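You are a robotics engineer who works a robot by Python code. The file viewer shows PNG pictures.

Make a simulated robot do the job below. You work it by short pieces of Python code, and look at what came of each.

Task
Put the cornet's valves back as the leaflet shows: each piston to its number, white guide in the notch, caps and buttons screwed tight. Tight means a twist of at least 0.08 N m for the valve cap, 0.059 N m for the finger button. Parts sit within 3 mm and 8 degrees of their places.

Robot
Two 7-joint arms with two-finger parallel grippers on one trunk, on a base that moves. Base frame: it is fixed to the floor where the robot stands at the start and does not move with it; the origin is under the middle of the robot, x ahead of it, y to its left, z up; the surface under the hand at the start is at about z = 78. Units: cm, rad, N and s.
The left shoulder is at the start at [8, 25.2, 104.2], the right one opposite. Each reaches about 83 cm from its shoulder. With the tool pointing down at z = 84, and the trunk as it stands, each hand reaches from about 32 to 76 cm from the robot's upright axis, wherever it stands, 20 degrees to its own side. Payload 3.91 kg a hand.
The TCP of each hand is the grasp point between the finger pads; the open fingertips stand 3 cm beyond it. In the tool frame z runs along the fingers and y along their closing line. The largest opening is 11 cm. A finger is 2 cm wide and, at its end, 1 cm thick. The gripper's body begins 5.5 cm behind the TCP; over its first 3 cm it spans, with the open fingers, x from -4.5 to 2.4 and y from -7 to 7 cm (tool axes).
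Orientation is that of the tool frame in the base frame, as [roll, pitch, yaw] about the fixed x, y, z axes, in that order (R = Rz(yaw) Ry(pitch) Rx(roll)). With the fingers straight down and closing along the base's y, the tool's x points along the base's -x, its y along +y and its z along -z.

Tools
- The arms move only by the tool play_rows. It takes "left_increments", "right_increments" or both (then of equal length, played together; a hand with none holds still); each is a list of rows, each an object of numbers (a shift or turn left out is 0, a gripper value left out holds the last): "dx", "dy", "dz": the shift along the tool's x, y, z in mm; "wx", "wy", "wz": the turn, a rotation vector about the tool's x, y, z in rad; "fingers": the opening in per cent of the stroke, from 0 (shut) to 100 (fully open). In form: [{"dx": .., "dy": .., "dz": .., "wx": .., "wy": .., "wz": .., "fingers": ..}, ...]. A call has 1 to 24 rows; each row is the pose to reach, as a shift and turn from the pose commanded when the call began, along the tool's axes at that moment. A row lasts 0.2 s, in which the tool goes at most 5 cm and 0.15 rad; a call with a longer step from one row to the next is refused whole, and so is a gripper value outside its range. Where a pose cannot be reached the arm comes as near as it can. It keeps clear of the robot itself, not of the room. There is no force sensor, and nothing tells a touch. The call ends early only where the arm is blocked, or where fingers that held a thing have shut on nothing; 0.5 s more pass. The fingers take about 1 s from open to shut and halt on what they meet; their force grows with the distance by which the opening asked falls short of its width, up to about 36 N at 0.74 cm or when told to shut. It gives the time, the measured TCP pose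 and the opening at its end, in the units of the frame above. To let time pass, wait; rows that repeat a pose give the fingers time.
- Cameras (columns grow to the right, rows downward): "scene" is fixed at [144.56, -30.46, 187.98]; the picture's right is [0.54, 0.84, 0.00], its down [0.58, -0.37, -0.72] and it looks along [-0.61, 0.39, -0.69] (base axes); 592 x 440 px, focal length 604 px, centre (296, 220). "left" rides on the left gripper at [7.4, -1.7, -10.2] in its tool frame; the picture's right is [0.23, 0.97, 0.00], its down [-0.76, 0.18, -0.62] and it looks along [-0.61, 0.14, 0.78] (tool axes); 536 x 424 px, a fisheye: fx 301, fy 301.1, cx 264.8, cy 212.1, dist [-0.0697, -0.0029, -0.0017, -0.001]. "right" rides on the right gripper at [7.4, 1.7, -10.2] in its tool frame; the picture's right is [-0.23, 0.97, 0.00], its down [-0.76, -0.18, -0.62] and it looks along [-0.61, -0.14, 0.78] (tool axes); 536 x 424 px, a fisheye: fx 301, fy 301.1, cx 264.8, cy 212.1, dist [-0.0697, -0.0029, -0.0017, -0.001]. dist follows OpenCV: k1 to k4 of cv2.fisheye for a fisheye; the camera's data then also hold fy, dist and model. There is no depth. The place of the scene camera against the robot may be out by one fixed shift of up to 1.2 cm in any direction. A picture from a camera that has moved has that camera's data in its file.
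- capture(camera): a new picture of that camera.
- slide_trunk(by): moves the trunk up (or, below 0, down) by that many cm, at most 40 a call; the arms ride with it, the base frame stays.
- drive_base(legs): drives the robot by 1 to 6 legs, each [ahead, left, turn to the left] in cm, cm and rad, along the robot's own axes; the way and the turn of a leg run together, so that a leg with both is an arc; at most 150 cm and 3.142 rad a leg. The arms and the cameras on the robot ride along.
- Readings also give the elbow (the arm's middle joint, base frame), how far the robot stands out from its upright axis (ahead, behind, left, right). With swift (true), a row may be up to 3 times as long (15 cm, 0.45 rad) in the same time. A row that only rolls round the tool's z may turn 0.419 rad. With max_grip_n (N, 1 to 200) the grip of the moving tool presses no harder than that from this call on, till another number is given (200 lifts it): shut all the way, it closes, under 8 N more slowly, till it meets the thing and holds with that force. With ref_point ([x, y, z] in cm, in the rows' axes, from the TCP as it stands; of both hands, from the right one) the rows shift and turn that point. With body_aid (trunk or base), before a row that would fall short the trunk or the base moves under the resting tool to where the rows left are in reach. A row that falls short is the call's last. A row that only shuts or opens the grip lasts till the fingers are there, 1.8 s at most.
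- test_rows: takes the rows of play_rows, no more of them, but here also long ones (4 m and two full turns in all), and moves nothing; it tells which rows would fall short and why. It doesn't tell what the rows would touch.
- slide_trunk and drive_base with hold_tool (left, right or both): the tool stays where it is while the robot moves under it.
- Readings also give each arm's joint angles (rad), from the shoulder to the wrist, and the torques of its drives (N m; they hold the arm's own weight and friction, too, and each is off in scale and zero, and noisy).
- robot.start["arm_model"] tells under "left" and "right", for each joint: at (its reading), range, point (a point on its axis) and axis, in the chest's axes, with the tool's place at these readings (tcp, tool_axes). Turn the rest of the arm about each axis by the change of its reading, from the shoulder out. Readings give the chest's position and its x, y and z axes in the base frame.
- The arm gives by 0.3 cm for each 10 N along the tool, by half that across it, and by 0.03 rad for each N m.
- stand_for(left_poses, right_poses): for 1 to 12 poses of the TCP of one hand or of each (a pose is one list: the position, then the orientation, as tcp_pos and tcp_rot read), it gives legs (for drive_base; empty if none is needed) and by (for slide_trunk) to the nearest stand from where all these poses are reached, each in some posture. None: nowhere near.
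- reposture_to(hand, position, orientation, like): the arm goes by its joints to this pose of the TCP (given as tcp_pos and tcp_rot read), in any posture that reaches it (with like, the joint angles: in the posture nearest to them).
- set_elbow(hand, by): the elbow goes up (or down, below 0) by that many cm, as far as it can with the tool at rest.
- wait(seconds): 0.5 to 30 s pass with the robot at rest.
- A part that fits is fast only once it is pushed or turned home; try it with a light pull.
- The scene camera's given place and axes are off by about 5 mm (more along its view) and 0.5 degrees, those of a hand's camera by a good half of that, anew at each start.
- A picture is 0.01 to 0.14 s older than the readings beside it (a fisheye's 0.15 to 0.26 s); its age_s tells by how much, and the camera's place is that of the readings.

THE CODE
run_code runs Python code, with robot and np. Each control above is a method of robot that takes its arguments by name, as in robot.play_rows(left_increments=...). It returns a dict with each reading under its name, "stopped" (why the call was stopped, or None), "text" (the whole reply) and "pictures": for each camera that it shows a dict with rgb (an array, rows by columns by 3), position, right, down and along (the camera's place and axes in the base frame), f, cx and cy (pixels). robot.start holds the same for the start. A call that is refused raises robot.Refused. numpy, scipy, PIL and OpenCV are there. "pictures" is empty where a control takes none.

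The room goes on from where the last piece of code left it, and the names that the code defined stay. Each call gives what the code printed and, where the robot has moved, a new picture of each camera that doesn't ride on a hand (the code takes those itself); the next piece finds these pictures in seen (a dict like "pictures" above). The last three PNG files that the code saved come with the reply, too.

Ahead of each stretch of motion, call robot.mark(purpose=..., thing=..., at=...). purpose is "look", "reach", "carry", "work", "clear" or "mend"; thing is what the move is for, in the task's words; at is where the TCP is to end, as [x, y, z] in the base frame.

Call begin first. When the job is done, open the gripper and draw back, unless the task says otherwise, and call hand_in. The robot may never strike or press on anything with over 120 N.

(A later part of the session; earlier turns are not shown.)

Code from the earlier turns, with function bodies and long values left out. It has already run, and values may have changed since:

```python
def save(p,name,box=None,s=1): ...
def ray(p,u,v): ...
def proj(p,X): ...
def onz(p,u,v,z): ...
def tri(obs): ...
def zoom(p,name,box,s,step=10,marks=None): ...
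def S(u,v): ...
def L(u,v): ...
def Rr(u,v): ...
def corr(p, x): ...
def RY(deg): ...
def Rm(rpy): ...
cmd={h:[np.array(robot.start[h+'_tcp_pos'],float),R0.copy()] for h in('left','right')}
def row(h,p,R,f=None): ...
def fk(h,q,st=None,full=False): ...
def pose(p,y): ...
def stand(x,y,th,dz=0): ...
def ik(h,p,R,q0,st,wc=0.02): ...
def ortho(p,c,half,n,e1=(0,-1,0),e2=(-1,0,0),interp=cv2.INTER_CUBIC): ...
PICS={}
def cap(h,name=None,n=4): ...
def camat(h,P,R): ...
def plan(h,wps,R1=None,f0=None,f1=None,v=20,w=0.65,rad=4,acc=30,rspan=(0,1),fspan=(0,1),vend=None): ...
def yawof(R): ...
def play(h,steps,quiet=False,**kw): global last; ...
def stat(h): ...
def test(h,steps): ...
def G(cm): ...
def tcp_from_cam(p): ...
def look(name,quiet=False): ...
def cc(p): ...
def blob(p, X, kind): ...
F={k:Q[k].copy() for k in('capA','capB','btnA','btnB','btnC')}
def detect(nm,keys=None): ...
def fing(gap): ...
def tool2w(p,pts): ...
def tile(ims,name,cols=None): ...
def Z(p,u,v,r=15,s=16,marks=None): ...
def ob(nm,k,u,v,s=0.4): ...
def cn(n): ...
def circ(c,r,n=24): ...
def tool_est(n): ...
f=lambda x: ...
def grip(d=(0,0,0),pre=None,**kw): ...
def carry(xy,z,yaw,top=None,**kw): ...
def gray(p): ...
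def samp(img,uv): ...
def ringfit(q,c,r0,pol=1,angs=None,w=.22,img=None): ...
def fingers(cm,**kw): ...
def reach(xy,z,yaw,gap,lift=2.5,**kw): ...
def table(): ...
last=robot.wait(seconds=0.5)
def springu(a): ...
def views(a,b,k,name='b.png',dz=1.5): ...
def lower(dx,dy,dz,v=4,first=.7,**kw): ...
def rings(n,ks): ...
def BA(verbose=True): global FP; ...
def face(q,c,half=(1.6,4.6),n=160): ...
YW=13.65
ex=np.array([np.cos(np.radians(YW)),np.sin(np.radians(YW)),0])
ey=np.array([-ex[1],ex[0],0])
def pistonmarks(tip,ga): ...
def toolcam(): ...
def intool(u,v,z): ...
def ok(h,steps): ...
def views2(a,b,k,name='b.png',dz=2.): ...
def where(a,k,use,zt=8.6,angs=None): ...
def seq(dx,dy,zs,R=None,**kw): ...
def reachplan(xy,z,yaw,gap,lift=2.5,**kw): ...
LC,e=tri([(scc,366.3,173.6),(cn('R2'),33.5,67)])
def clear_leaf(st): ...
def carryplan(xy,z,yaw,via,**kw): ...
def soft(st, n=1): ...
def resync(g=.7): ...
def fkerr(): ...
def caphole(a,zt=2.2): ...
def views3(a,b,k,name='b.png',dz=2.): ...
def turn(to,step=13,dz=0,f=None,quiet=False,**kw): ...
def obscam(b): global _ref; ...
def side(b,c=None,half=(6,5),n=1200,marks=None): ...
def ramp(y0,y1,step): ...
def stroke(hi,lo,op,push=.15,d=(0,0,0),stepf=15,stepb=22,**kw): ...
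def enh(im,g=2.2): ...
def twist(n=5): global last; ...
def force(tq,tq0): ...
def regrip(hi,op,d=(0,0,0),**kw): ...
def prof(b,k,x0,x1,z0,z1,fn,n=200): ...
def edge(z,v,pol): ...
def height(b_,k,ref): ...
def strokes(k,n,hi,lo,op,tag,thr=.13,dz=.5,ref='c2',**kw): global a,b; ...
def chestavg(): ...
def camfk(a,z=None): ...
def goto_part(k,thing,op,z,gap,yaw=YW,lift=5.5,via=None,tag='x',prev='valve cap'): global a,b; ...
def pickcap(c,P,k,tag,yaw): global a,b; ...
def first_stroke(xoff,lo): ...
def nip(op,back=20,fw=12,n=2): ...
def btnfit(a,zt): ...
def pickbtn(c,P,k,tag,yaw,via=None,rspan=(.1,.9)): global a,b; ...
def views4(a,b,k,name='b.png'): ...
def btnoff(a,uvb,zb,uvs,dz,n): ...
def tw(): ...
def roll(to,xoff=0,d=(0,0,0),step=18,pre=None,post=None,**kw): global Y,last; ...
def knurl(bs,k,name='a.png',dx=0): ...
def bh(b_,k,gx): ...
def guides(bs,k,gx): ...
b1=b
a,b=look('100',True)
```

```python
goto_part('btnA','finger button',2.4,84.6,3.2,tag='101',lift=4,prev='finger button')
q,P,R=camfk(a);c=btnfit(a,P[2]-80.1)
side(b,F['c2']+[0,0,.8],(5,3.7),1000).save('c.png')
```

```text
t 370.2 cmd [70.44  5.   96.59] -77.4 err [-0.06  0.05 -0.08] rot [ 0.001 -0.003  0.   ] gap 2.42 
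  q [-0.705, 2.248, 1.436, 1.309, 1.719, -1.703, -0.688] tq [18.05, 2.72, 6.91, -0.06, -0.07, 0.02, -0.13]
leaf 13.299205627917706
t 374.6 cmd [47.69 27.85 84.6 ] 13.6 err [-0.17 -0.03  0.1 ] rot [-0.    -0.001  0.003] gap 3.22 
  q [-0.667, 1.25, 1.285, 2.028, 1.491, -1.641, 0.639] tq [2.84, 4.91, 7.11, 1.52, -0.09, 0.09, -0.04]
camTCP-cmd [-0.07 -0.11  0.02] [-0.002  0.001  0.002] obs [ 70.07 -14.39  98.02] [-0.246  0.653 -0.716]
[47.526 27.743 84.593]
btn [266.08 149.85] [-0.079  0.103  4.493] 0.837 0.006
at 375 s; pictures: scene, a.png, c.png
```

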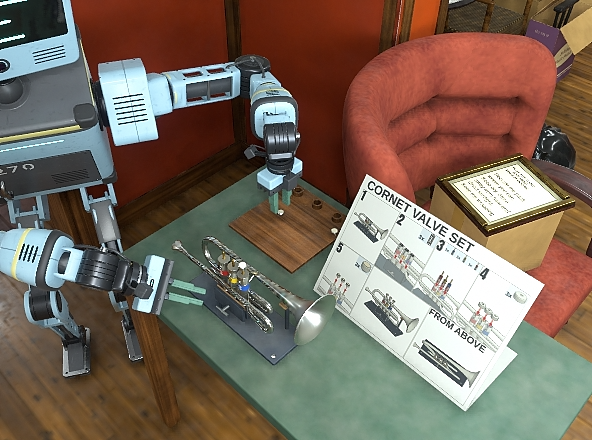

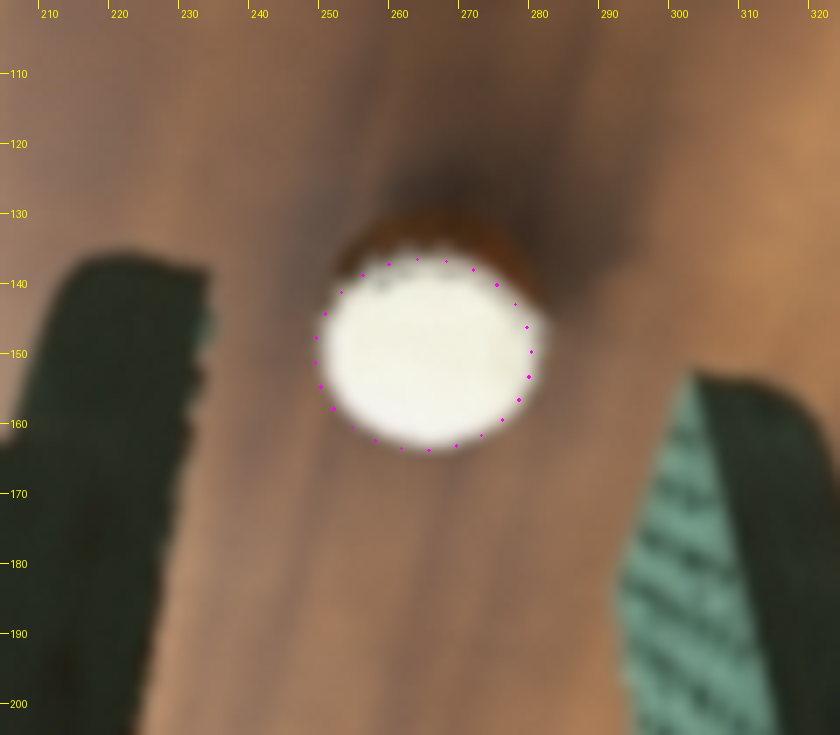

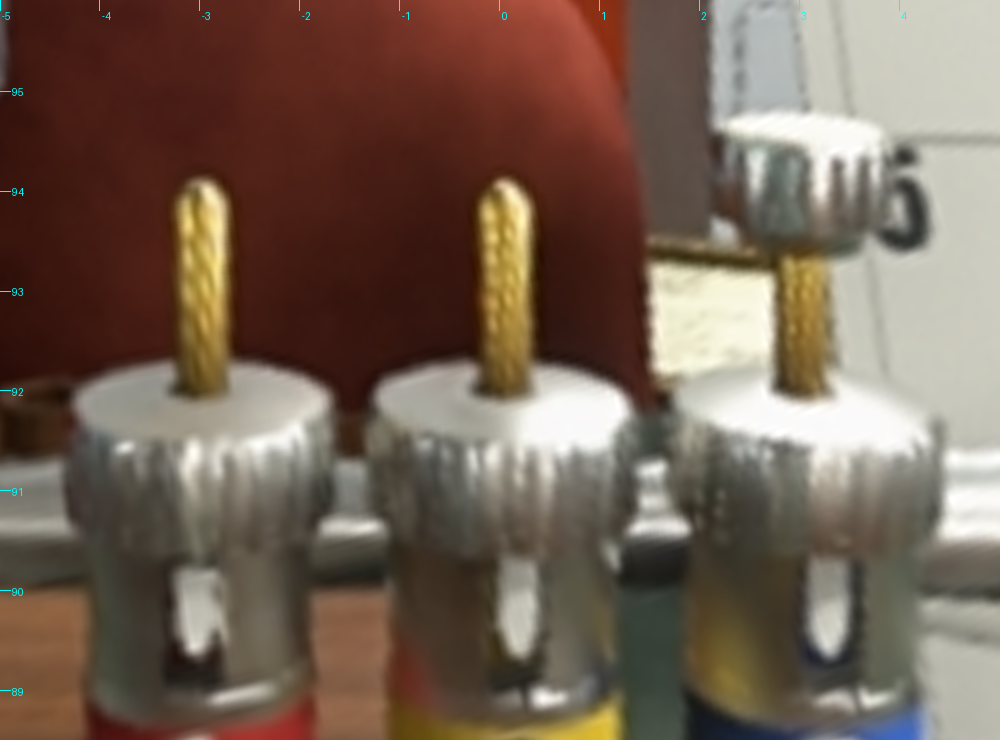

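```python
pickbtn(c,P,'c1','102',YW+90)
zoom(a,'a.png',(195,115,300,195),11)
```

```text
t 375.9 cmd [47.75 27.94 82.34] 14.0 err [-0.12 -0.04 -0.06] rot [-0.    -0.001 -0.003] gap 2.71 
  q [-0.679, 1.25, 1.223, 2.018, 1.463, -1.573, 0.635] tq [2.55, 4.34, 7.25, 1.65, -0.12, 0.03, -0.15]
camTCP-cmd [-0.09 -0.13 -0.03] [ 0.     0.002 -0.004] obs [ 70.07 -14.38  98.02] [-0.246  0.653 -0.716]
btn [265.38 169.39] [0.    0.033 2.218] 0.838 0.011
t 377.1 cmd [47.75 27.94 82.34] 14.0 err [-0.12 -0.04 -0.06] rot [-0.    -0.001 -0.003] gap 1.71 
  q [-0.679, 1.25, 1.223, 2.018, 1.463, -1.573, 0.635] tq [3.11, 5.23, 7.63, 1.59, -0.06, -0.02, -0.12]
btn [264.69 170.49] [-0.038  0.008  2.168] 0.838 0.006
leaf 17.926927984833473
t 381.2 cmd [64.61  3.49 98.05] 103.6 err [-0.07  0.06 -0.1 ] rot [-0.005  0.    -0.   ] gap 1.71 
  q [-0.644, 2.147, 1.431, 1.59, 1.768, -1.719, 2.655] tq [16.13, 2.9, 7.84, -0.49, -0.12, 0.1, -0.18]
camTCP-cmd [-0.06  0.08  0.02] [-0.008  0.001 -0.001] obs [ 70.07 -14.38  98.02] [-0.246  0.653 -0.716]
fk [64.56  3.42 97.9 ] fk-cmd [-0.06 -0.07 -0.15] [-0.005 -0.    -0.002]
at 381 s; pictures: scene, b.png, a.png
```

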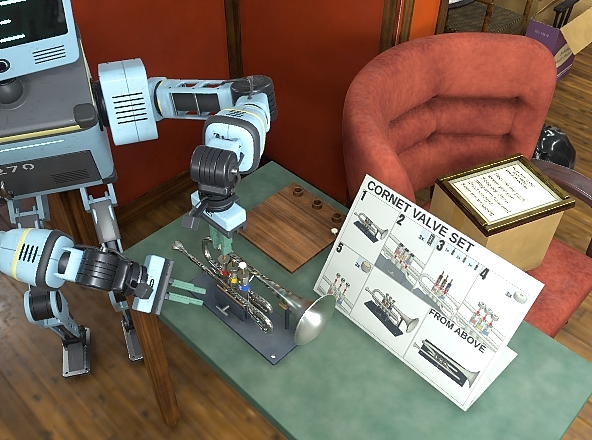

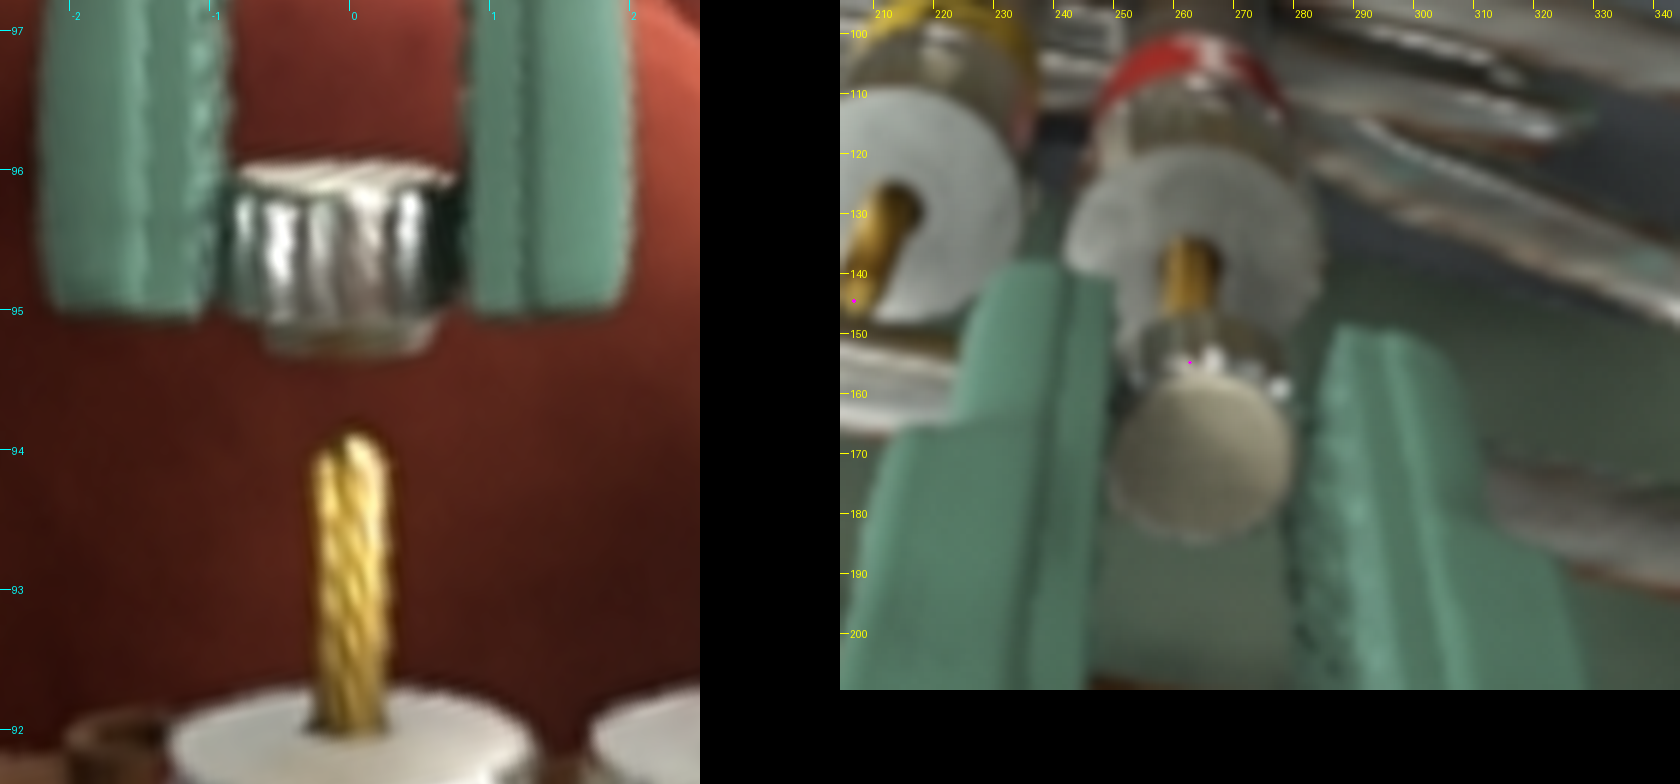

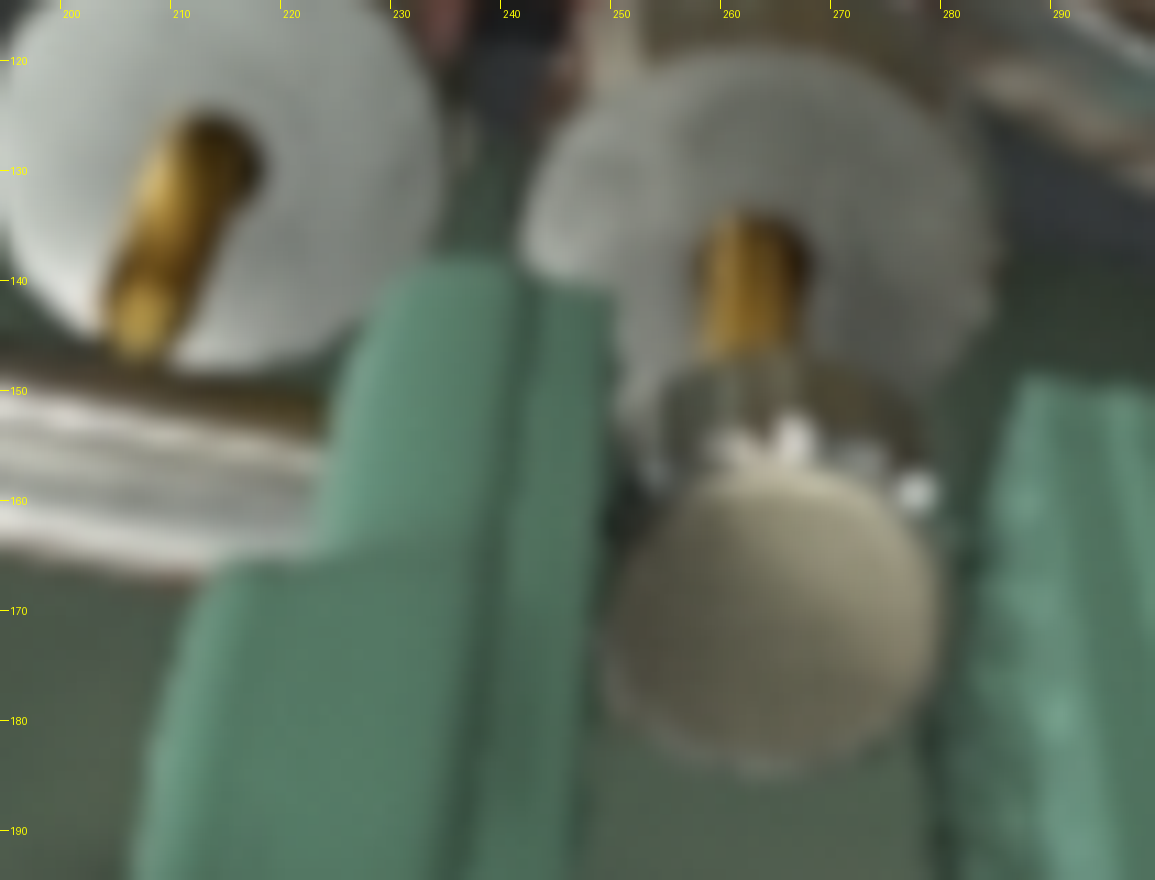

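```python
d1=btnoff(a,(264.6,170.5),2.17,(207.2,144.2),1.87,-1);d2=btnoff(a,(264.6,170.5),2.17,(262.9,138.6),3.95,0)
dy=(d1+d2)@ey/2;assert abs(dy)<.2
resync(.5);TQ1=np.array(last['left_joint torques'])
seq(.03,dy-.02,[.15,.4,.6,.8,.95,1.1,1.25,1.38],R=RY(YW+90))
print(force(last['left_joint torques'],TQ1)*100)
a,b=look('103');fkerr();views4(a,b,'c1');print(bh(b,'c1',-.05))
```

```text
button in tool [-0.041  0.004  2.17 ] move x 0.072 y 0.117
button in tool [-0.041  0.004  2.17 ] move x 0.053 y 0.114
t 383.0 cmd [64.62  3.59 96.67] 103.6 err [-0.08 -0.1   0.32] rot [ 0.002 -0.001 -0.   ] gap 1.71 
  q [-0.682, 2.14, 1.456, 1.602, 1.74, -1.717, 2.662] tq [13.22, 2.63, 5.66, 0.38, -0.14, 0.02, -0.07]
[-0.317  0.202 -6.437]
camTCP-cmd [ 0.11 -0.05  0.35] [ 0.004 -0.002 -0.002] obs [ 69.98 -14.47  98.12] [-0.247  0.654 -0.716]
fk [64.53  3.6  97.06] fk-cmd [-0.09  0.01  0.39] [ 0.004 -0.003  0.   ]
btn-guide 4.200 guide-label 0.604
at 383 s; pictures: scene, b.png
```

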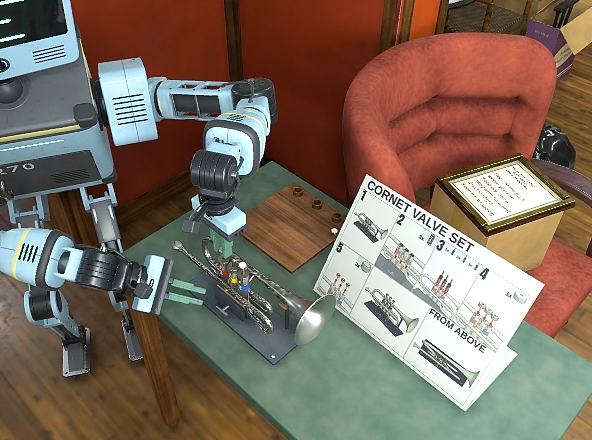

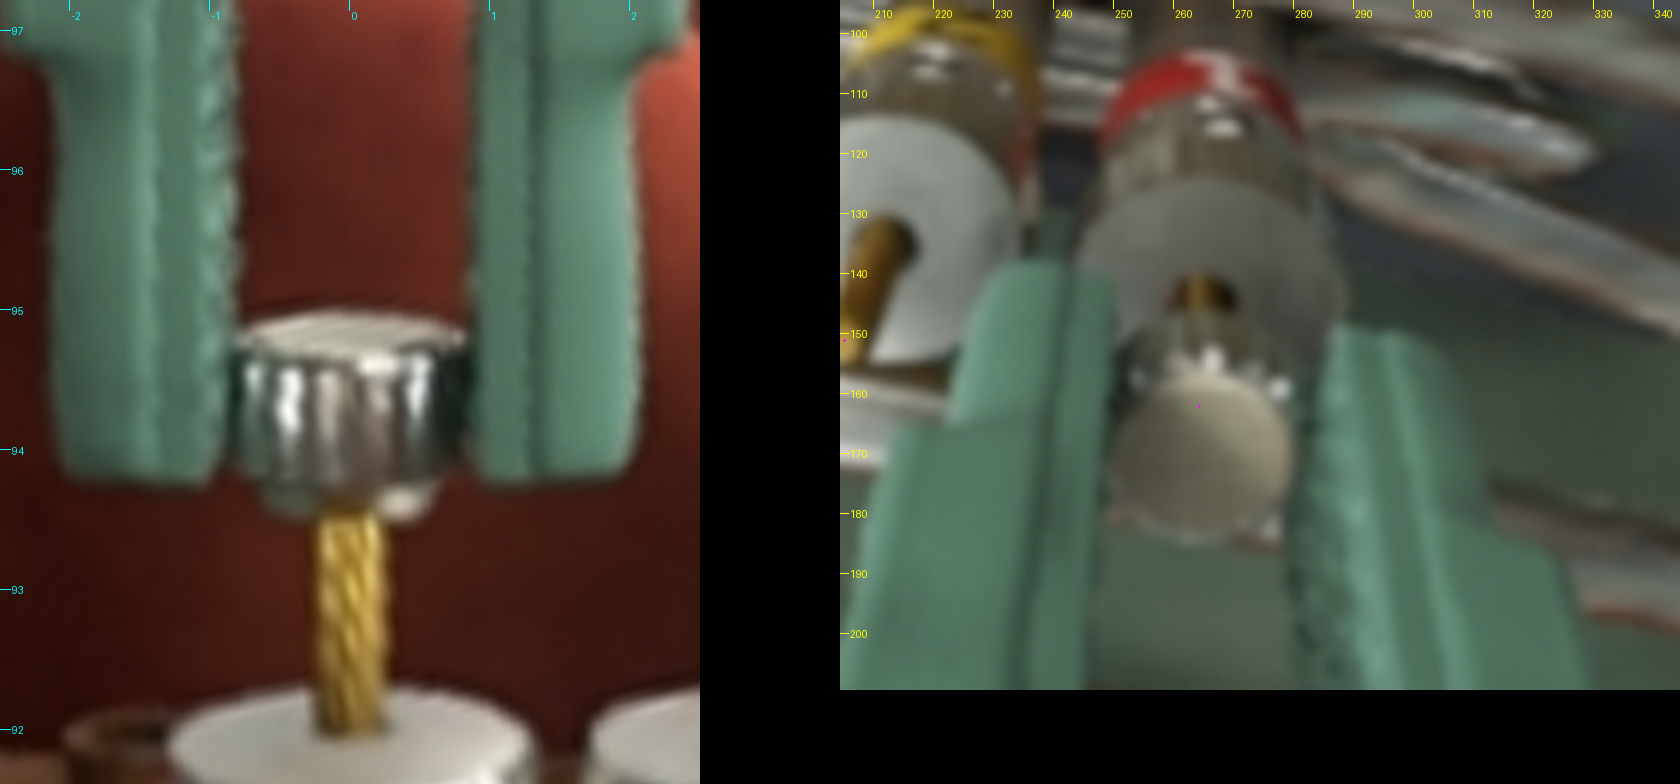

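```python
Y=YW+90
t=robot.test_rows(left_increments=[dict(wz=float(w)) for w in np.radians(np.linspace(15,310,20))])['text'];print(t);assert t.startswith('every')
robot.mark(purpose='work',thing='finger button',at=cmd['left'][0].round(1).tolist())
roll(YW-220,d=(-.02,0,.08),step=15)
for i in range(2):
    roll(YW+90,d=(0,0,.1 if i==0 else .04),step=22,pre=G(2.35),post=0,max_grip_n=16)
    a,b=look('104_%d'%i,True);print(bh(b,'c1',-.05))
    roll(YW-220,d=(0,0,-.13))
roll(YW+90,d=(0,0,.04),step=22,pre=G(2.35),post=0,max_grip_n=32)
a,b=look('105',True);print(bh(b,'c1',-.05));views4(a,b,'c1')
```

```text
every row is in reach
t 388.1 yaw -220 twist 0.07 gap 1.71 err [ 0.02 -0.16  0.13] q7 -2.747 F [-0.6 -0.6 -2.6]
t 392.6 yaw 90 twist 0.05 gap 1.71 err [-0.   -0.16  0.04] q7 2.656 F [-0.3 -0.1 -0.7]
btn-guide 4.039 guide-label 0.692
t 396.8 yaw -220 twist 0.04 gap 1.68 err [-0.08 -0.03  0.09] q7 -2.747 F [-1.5 -0.8 -3.6]
t 401.7 yaw 90 twist 0.01 gap 1.72 err [-0.03 -0.01  0.05] q7 2.658 F [-0.3 -0.1 -0.1]
btn-guide 4.040 guide-label 0.645
t 406.0 yaw -220 twist -0.02 gap 1.72 err [-0.   -0.03  0.13] q7 -2.737 F [-1.9  0.6  0.7]
t 410.8 yaw 90 twist 0.04 gap 1.66 err [-0.   -0.04  0.15] q7 2.653 F [-0.3 -0.   0.1]
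btn-guide 3.952 guide-label 0.678
at 411 s; pictures: scene, b.png
```

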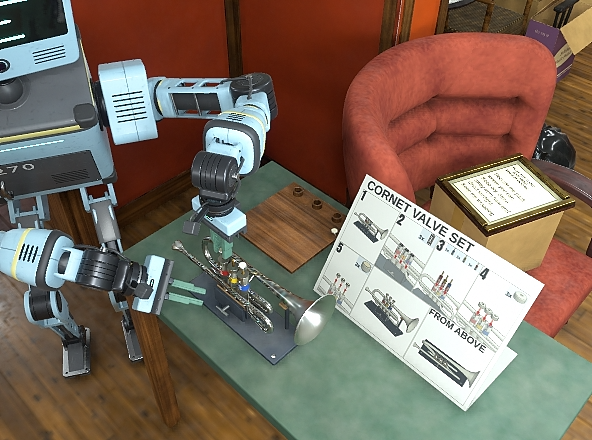

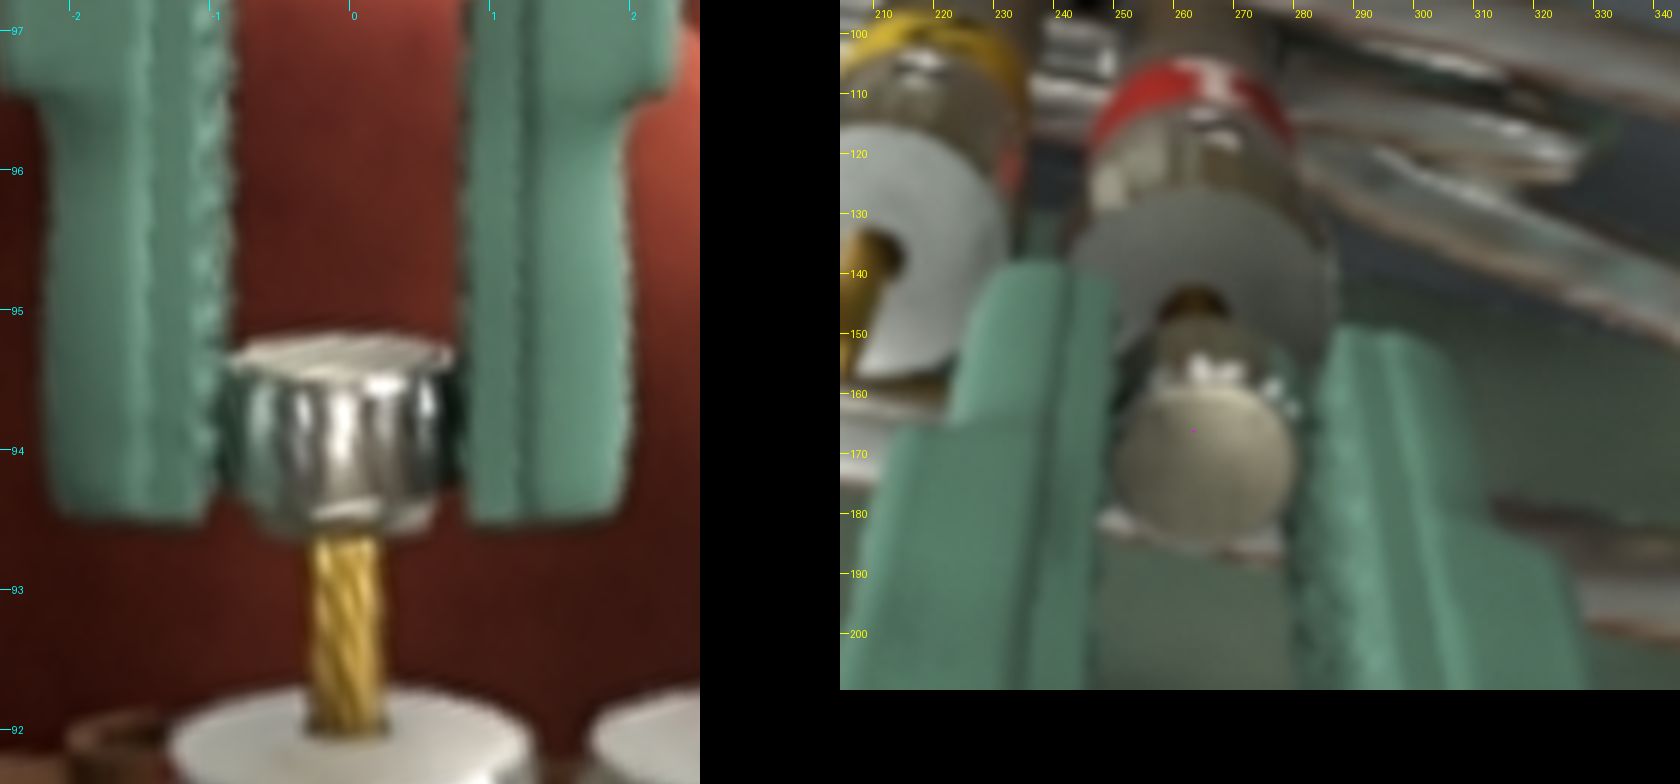

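```python
roll(YW-80,d=(0,0,-.08),step=14);a,b=look('106',True);b1=b
roll(YW-88);twist(2);a,b=look('107',True);knurl([b1,b],'c1');print(bh(b,'c1',-.1))
```

```text
t 414.0 yaw -80 twist 0.10 gap 1.64 err [ 0.08 -0.05  0.03] q7 -0.302 F [-2.2 -2.5 -0.3]
t 414.8 yaw -88 twist 0.11 gap 1.64 err [ 0.07 -0.03  0.03] q7 -0.44 F [-4.1 -1.1 -0.3]
twist [0.12 0.07] mean 0.100 [15.44  3.26  7.31  1.06  0.64 -0.31 -0.24]
btn-guide 3.911 guide-label 0.612
at 416 s; pictures: scene, a.png
```

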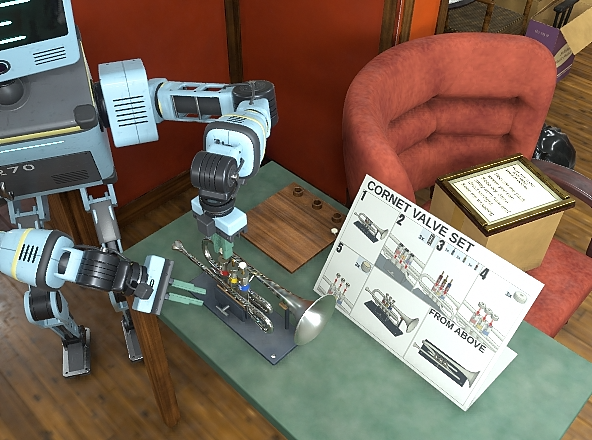

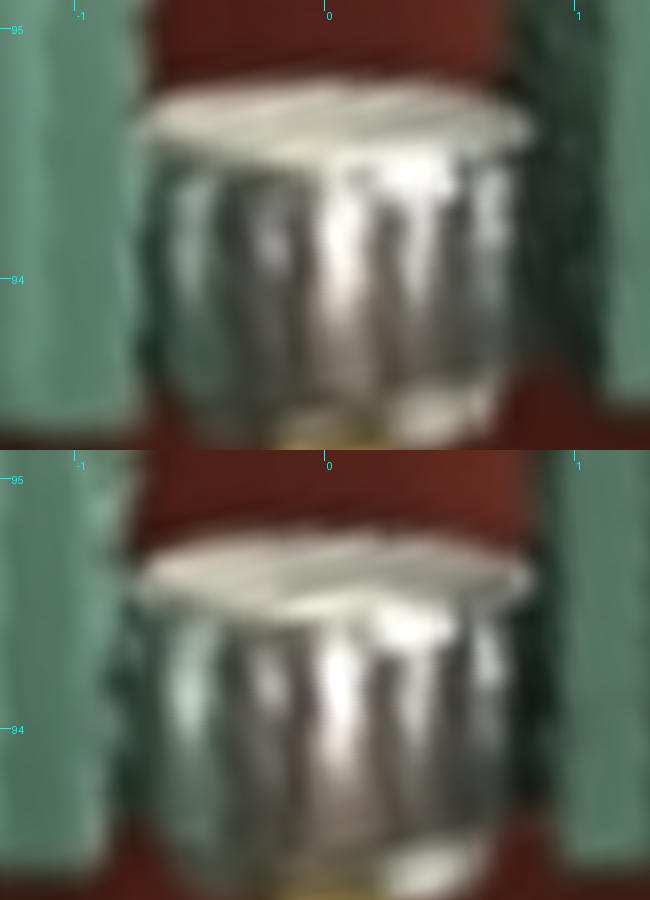

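```python
roll(YW-95);twist(1);a,b=look('108',True);b1=b
roll(YW-86.5);twist(1);a,b=look('109',True);guides([PICS['R2'],PICS['R82'],b1,b],'c1',-.08)
```

```text
t 416.5 yaw -95 twist 0.22 gap 1.63 err [ 0.1  -0.07  0.03] q7 -0.56 F [-1.2 -0.6 -0.4]
twist [0.15] mean 0.145 [15.4   2.7   8.04  0.   -0.03  0.02 -0.28]
t 417.7 yaw -86 twist -0.06 gap 1.63 err [ 0.03 -0.03  0.01] q7 -0.415 F [-0.8 -0.1 -1.6]
twist [0.05] mean 0.055 [14.68  2.49  7.03 -0.42 -0.1  -0.06 -0.19]
at 418 s; pictures: scene, a.png
```

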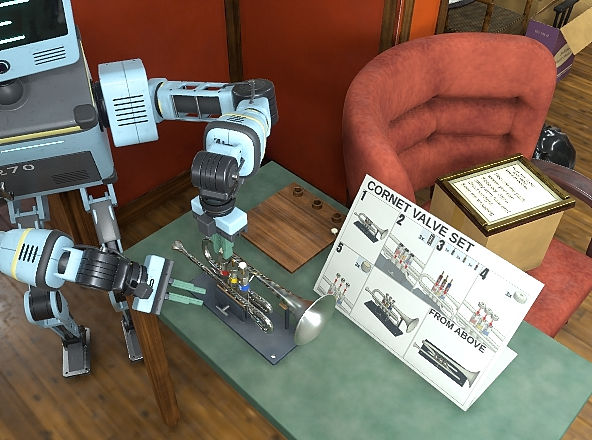

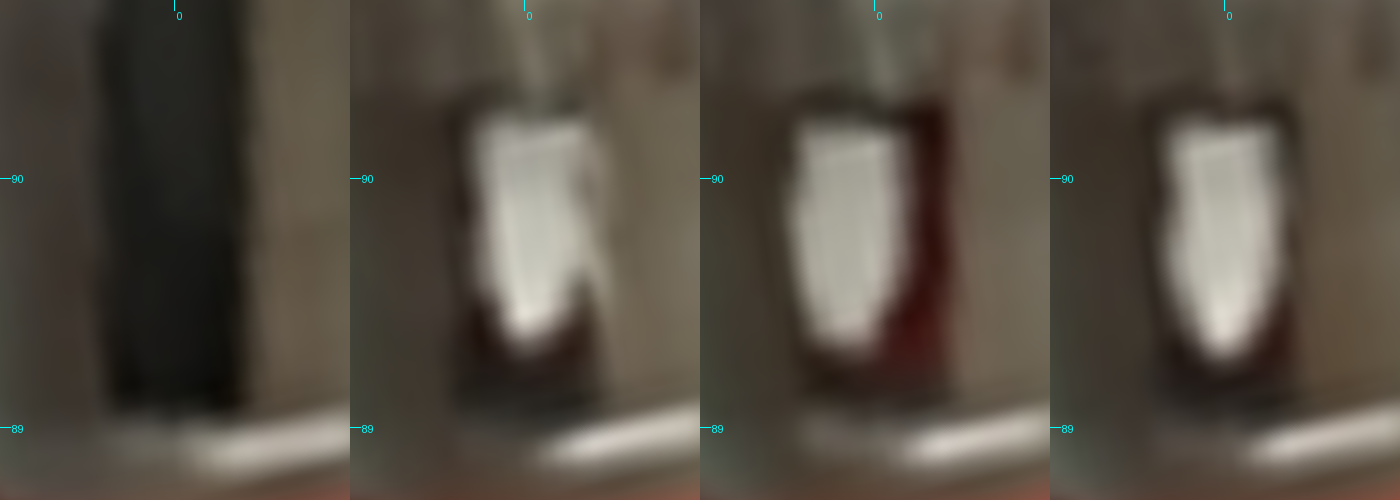

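```python
def clear_leaf(st):
    pts=[[x,y,0] for x in(-2.6,2.6) for y in np.linspace(-7,7,8)]+[[-4.7,y,0] for y in(-3,-1.5,0,1.5,3)]+[[10,y,0] for y in(-4,-2,0,1)]
    return min(np.linalg.norm((s[0]+s[1]@p-LC)[:2]) for s in st for p in pts)
goto_part('btnC','finger button',2.4,84.6,3.2,tag='110',lift=4,prev='finger button',via=[[58.5,22,98]])
q,P,R=camfk(a);c=btnfit(a,P[2]-80.1)
side(b,F['c2']+[0,0,.8],(5,3.7),1000).save('c.png')
```

```text
t 418.9 cmd [64.6   3.59 96.59] -72.8 err [ 0.03 -0.02 -0.  ] rot [-0.001 -0.005  0.003] gap 2.46 
  q [-0.681, 2.135, 1.456, 1.609, 1.742, -1.712, -0.415] tq [15.71, 2.43, 7.9, 0.0, -0.16, 0.0, -0.14]
leaf 4.058352204043797
t 423.3 cmd [60.6  35.68 84.6 ] 13.7 err [-0.09 -0.14  0.11] rot [-0.002  0.004 -0.001] gap 3.23 
  q [-0.651, 1.63, 1.161, 1.328, 1.609, -1.513, 0.298] tq [8.37, 5.45, 7.22, 0.42, -0.13, 0.01, -0.08]
camTCP-cmd [-0.03 -0.31  0.07] [-0.003  0.005 -0.001] obs [ 70.   -14.33  98.14] [-0.245  0.654 -0.715]
[60.557 35.452 84.677]
btn [266.52 147.57] [0.022 0.104 4.577] 0.85 0.007
at 423 s; pictures: scene, a.png, c.png
```

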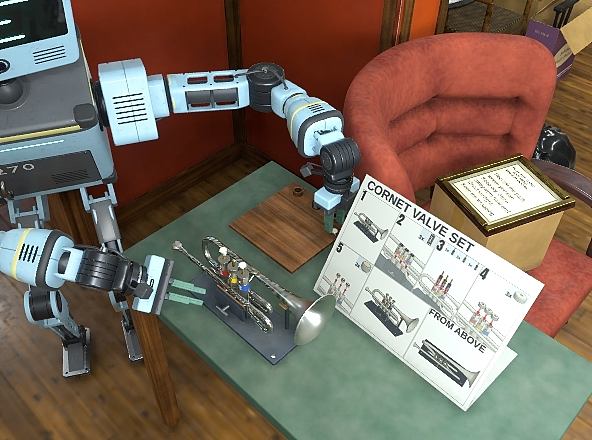

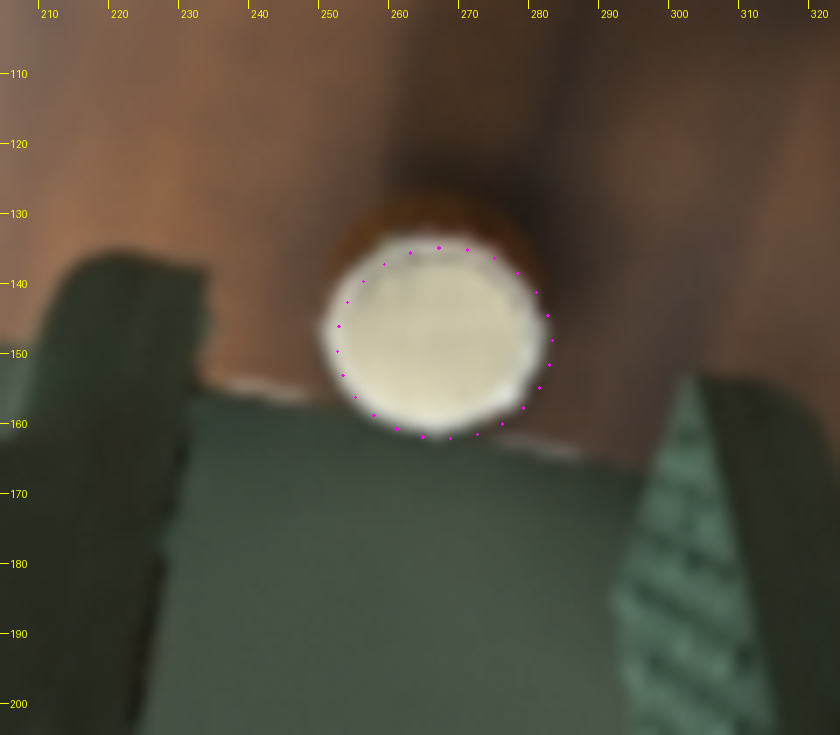

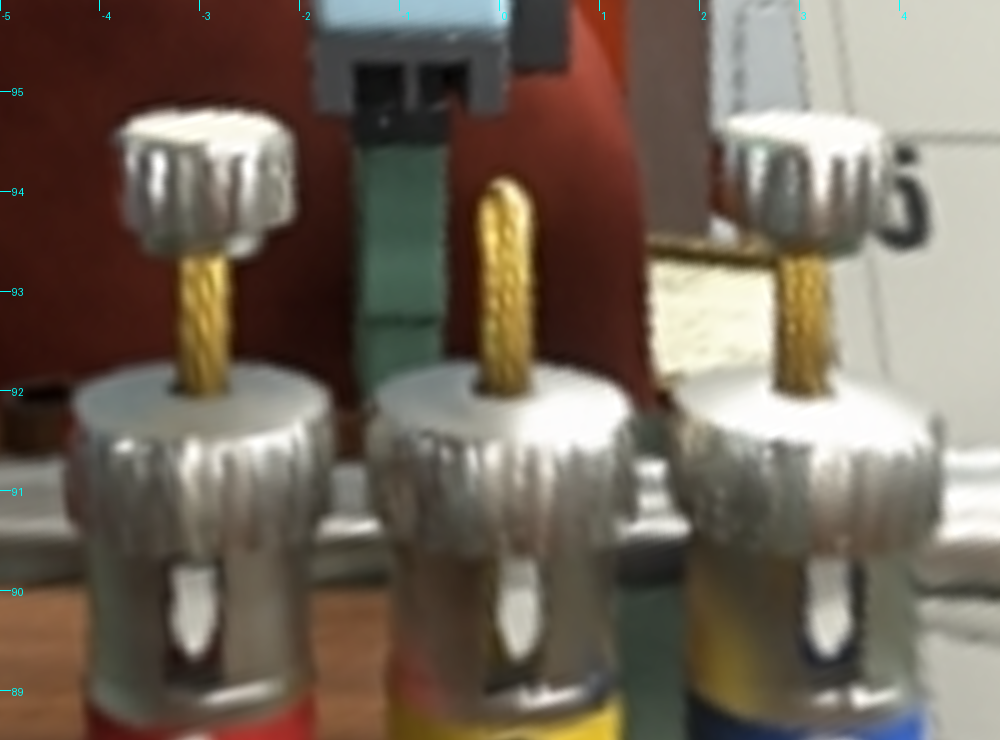

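```python
p=cmd['left'][0]
pickbtn(c,P,'c2','111',YW+40,via=[[p[0]-.2,p[1],88],[60.5,22,98]],rspan=(.35,.9))
zoom(a,'a.png',(235,95,325,195),10)
```

```text
t 424.7 cmd [60.56 35.75 82.25] 14.0 err [-0.03 -0.01  0.08] rot [0.006 0.    0.001] gap 2.74 
  q [-0.684, 1.634, 1.121, 1.328, 1.618, -1.44, 0.309] tq [8.81, 4.59, 7.16, 0.57, -0.1, 0.06, -0.16]
camTCP-cmd [ 0.03 -0.07  0.08] [0.005 0.    0.002] obs [ 70.   -14.34  98.14] [-0.245  0.654 -0.715]
btn [266.05 169.33] [-0.019  0.071  2.269] 0.848 0.005
t 425.9 cmd [60.56 35.75 82.25] 14.0 err [-0.04 -0.01  0.06] rot [0.006 0.    0.001] gap 1.67 
  q [-0.684, 1.634, 1.121, 1.328, 1.618, -1.44, 0.309] tq [8.86, 5.14, 7.26, 0.58, -0.11, -0.05, -0.12]
btn [263.11 178.06] [-0.503  0.037  2.219] 0.857 0.112
leaf 4.077991867303678
t 429.5 cmd [67.21  3.83 98.05] 53.6 err [-0.05 -0.01 -0.02] rot [0.005 0.006 0.001] gap 1.67 
  q [-0.559, 2.222, 1.276, 1.456, 1.82, -1.665, 1.695] tq [16.32, 4.06, 7.25, -0.9, -0.12, 0.1, -0.05]
camTCP-cmd [-0.02 -0.11  0.04] [0.004 0.004 0.002] obs [ 70.   -14.34  98.14] [-0.245  0.654 -0.715]
fk [67.24  3.6  98.03] fk-cmd [ 0.02 -0.23 -0.02] [0.006 0.004 0.   ]
at 430 s; pictures: scene, b.png, a.png
```

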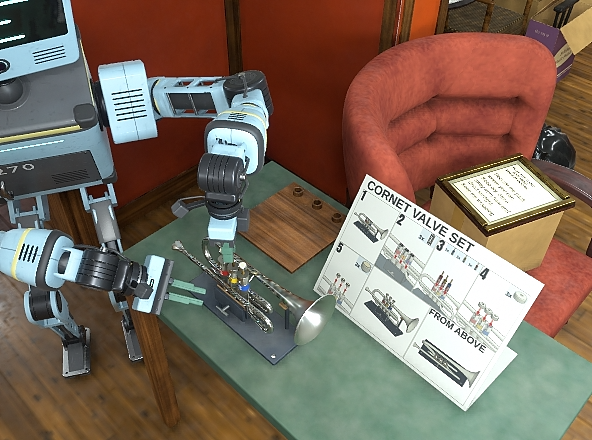

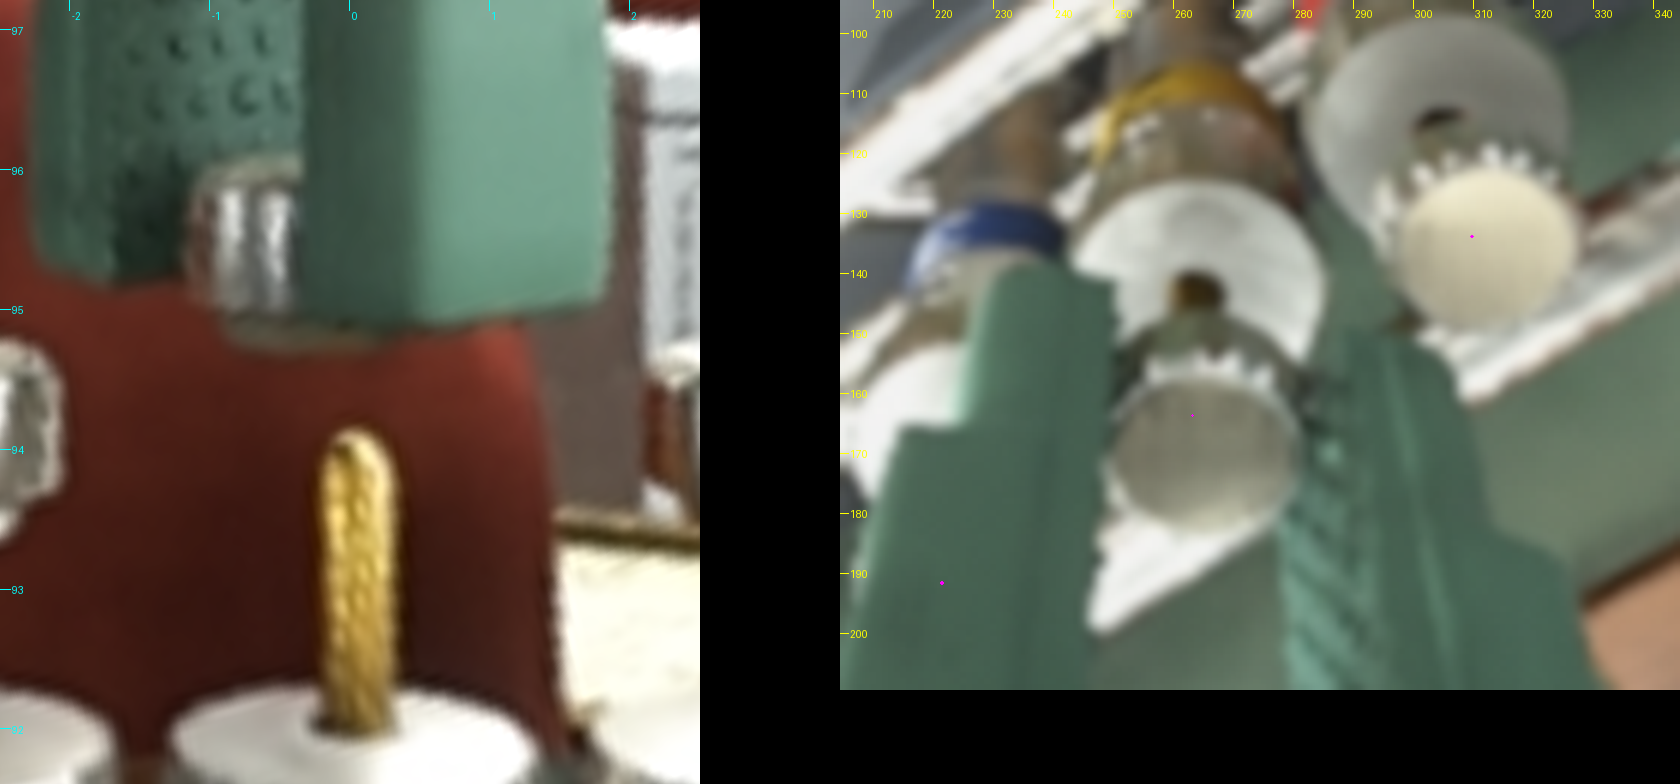

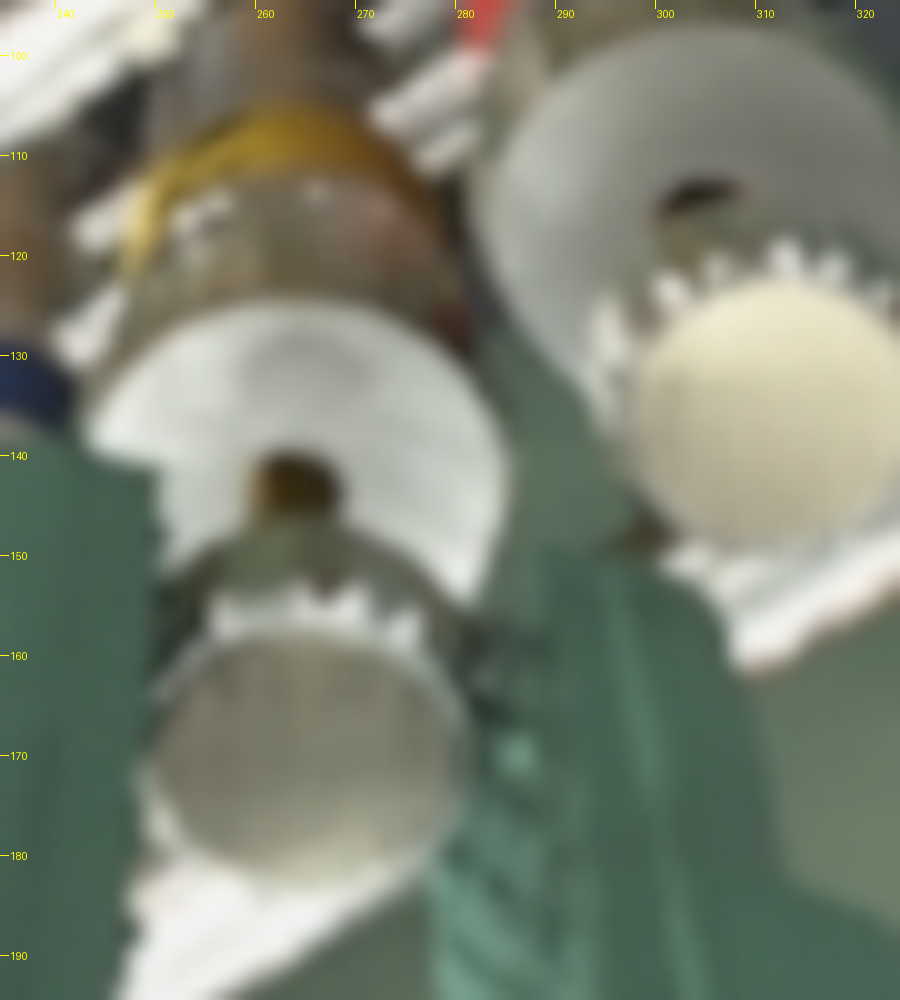

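```python
d1=btnoff(a,(265.3,170.3),2.17,(312.7,136),1.3,1);d2=btnoff(a,(265.3,170.3),2.17,(264,143.5),3.97,0)
d=(d1+d2)/2;dy=d@ey;dx=(d@ex+.37+.11*dy)/2;print(dx,dy)
resync(.5)
seq(dx,dy,[.15,.35,.45],R=RY(YW+42))
a,b=look('112');fkerr();views4(a,b,'c2');zoom(a,'a.png',(235,95,335,195),10)
```

```text
button in tool [-0.023  0.034  2.17 ] move x 0.345 y 0.421
button in tool [-0.023  0.034  2.17 ] move x 0.314 y 0.363
0.3712472389593702 0.3920191473311771
t 430.4 cmd [67.48  4.3  97.6 ] 55.6 err [ 0.09 -0.1  -0.14] rot [ 0.001 -0.    -0.001] gap 1.67 
  q [-0.585, 2.21, 1.299, 1.452, 1.801, -1.663, 1.717] tq [17.6, 3.78, 7.45, -0.22, -0.11, 0.06, -0.19]
camTCP-cmd [ 0.06 -0.07 -0.01] [-0.    -0.     0.001] obs [ 70.01 -14.34  98.14] [-0.245  0.654 -0.716]
fk [67.5   4.09 97.52] fk-cmd [ 0.02 -0.2  -0.08] [ 0.003  0.    -0.002]
at 430 s; pictures: scene, b.png, a.png
```

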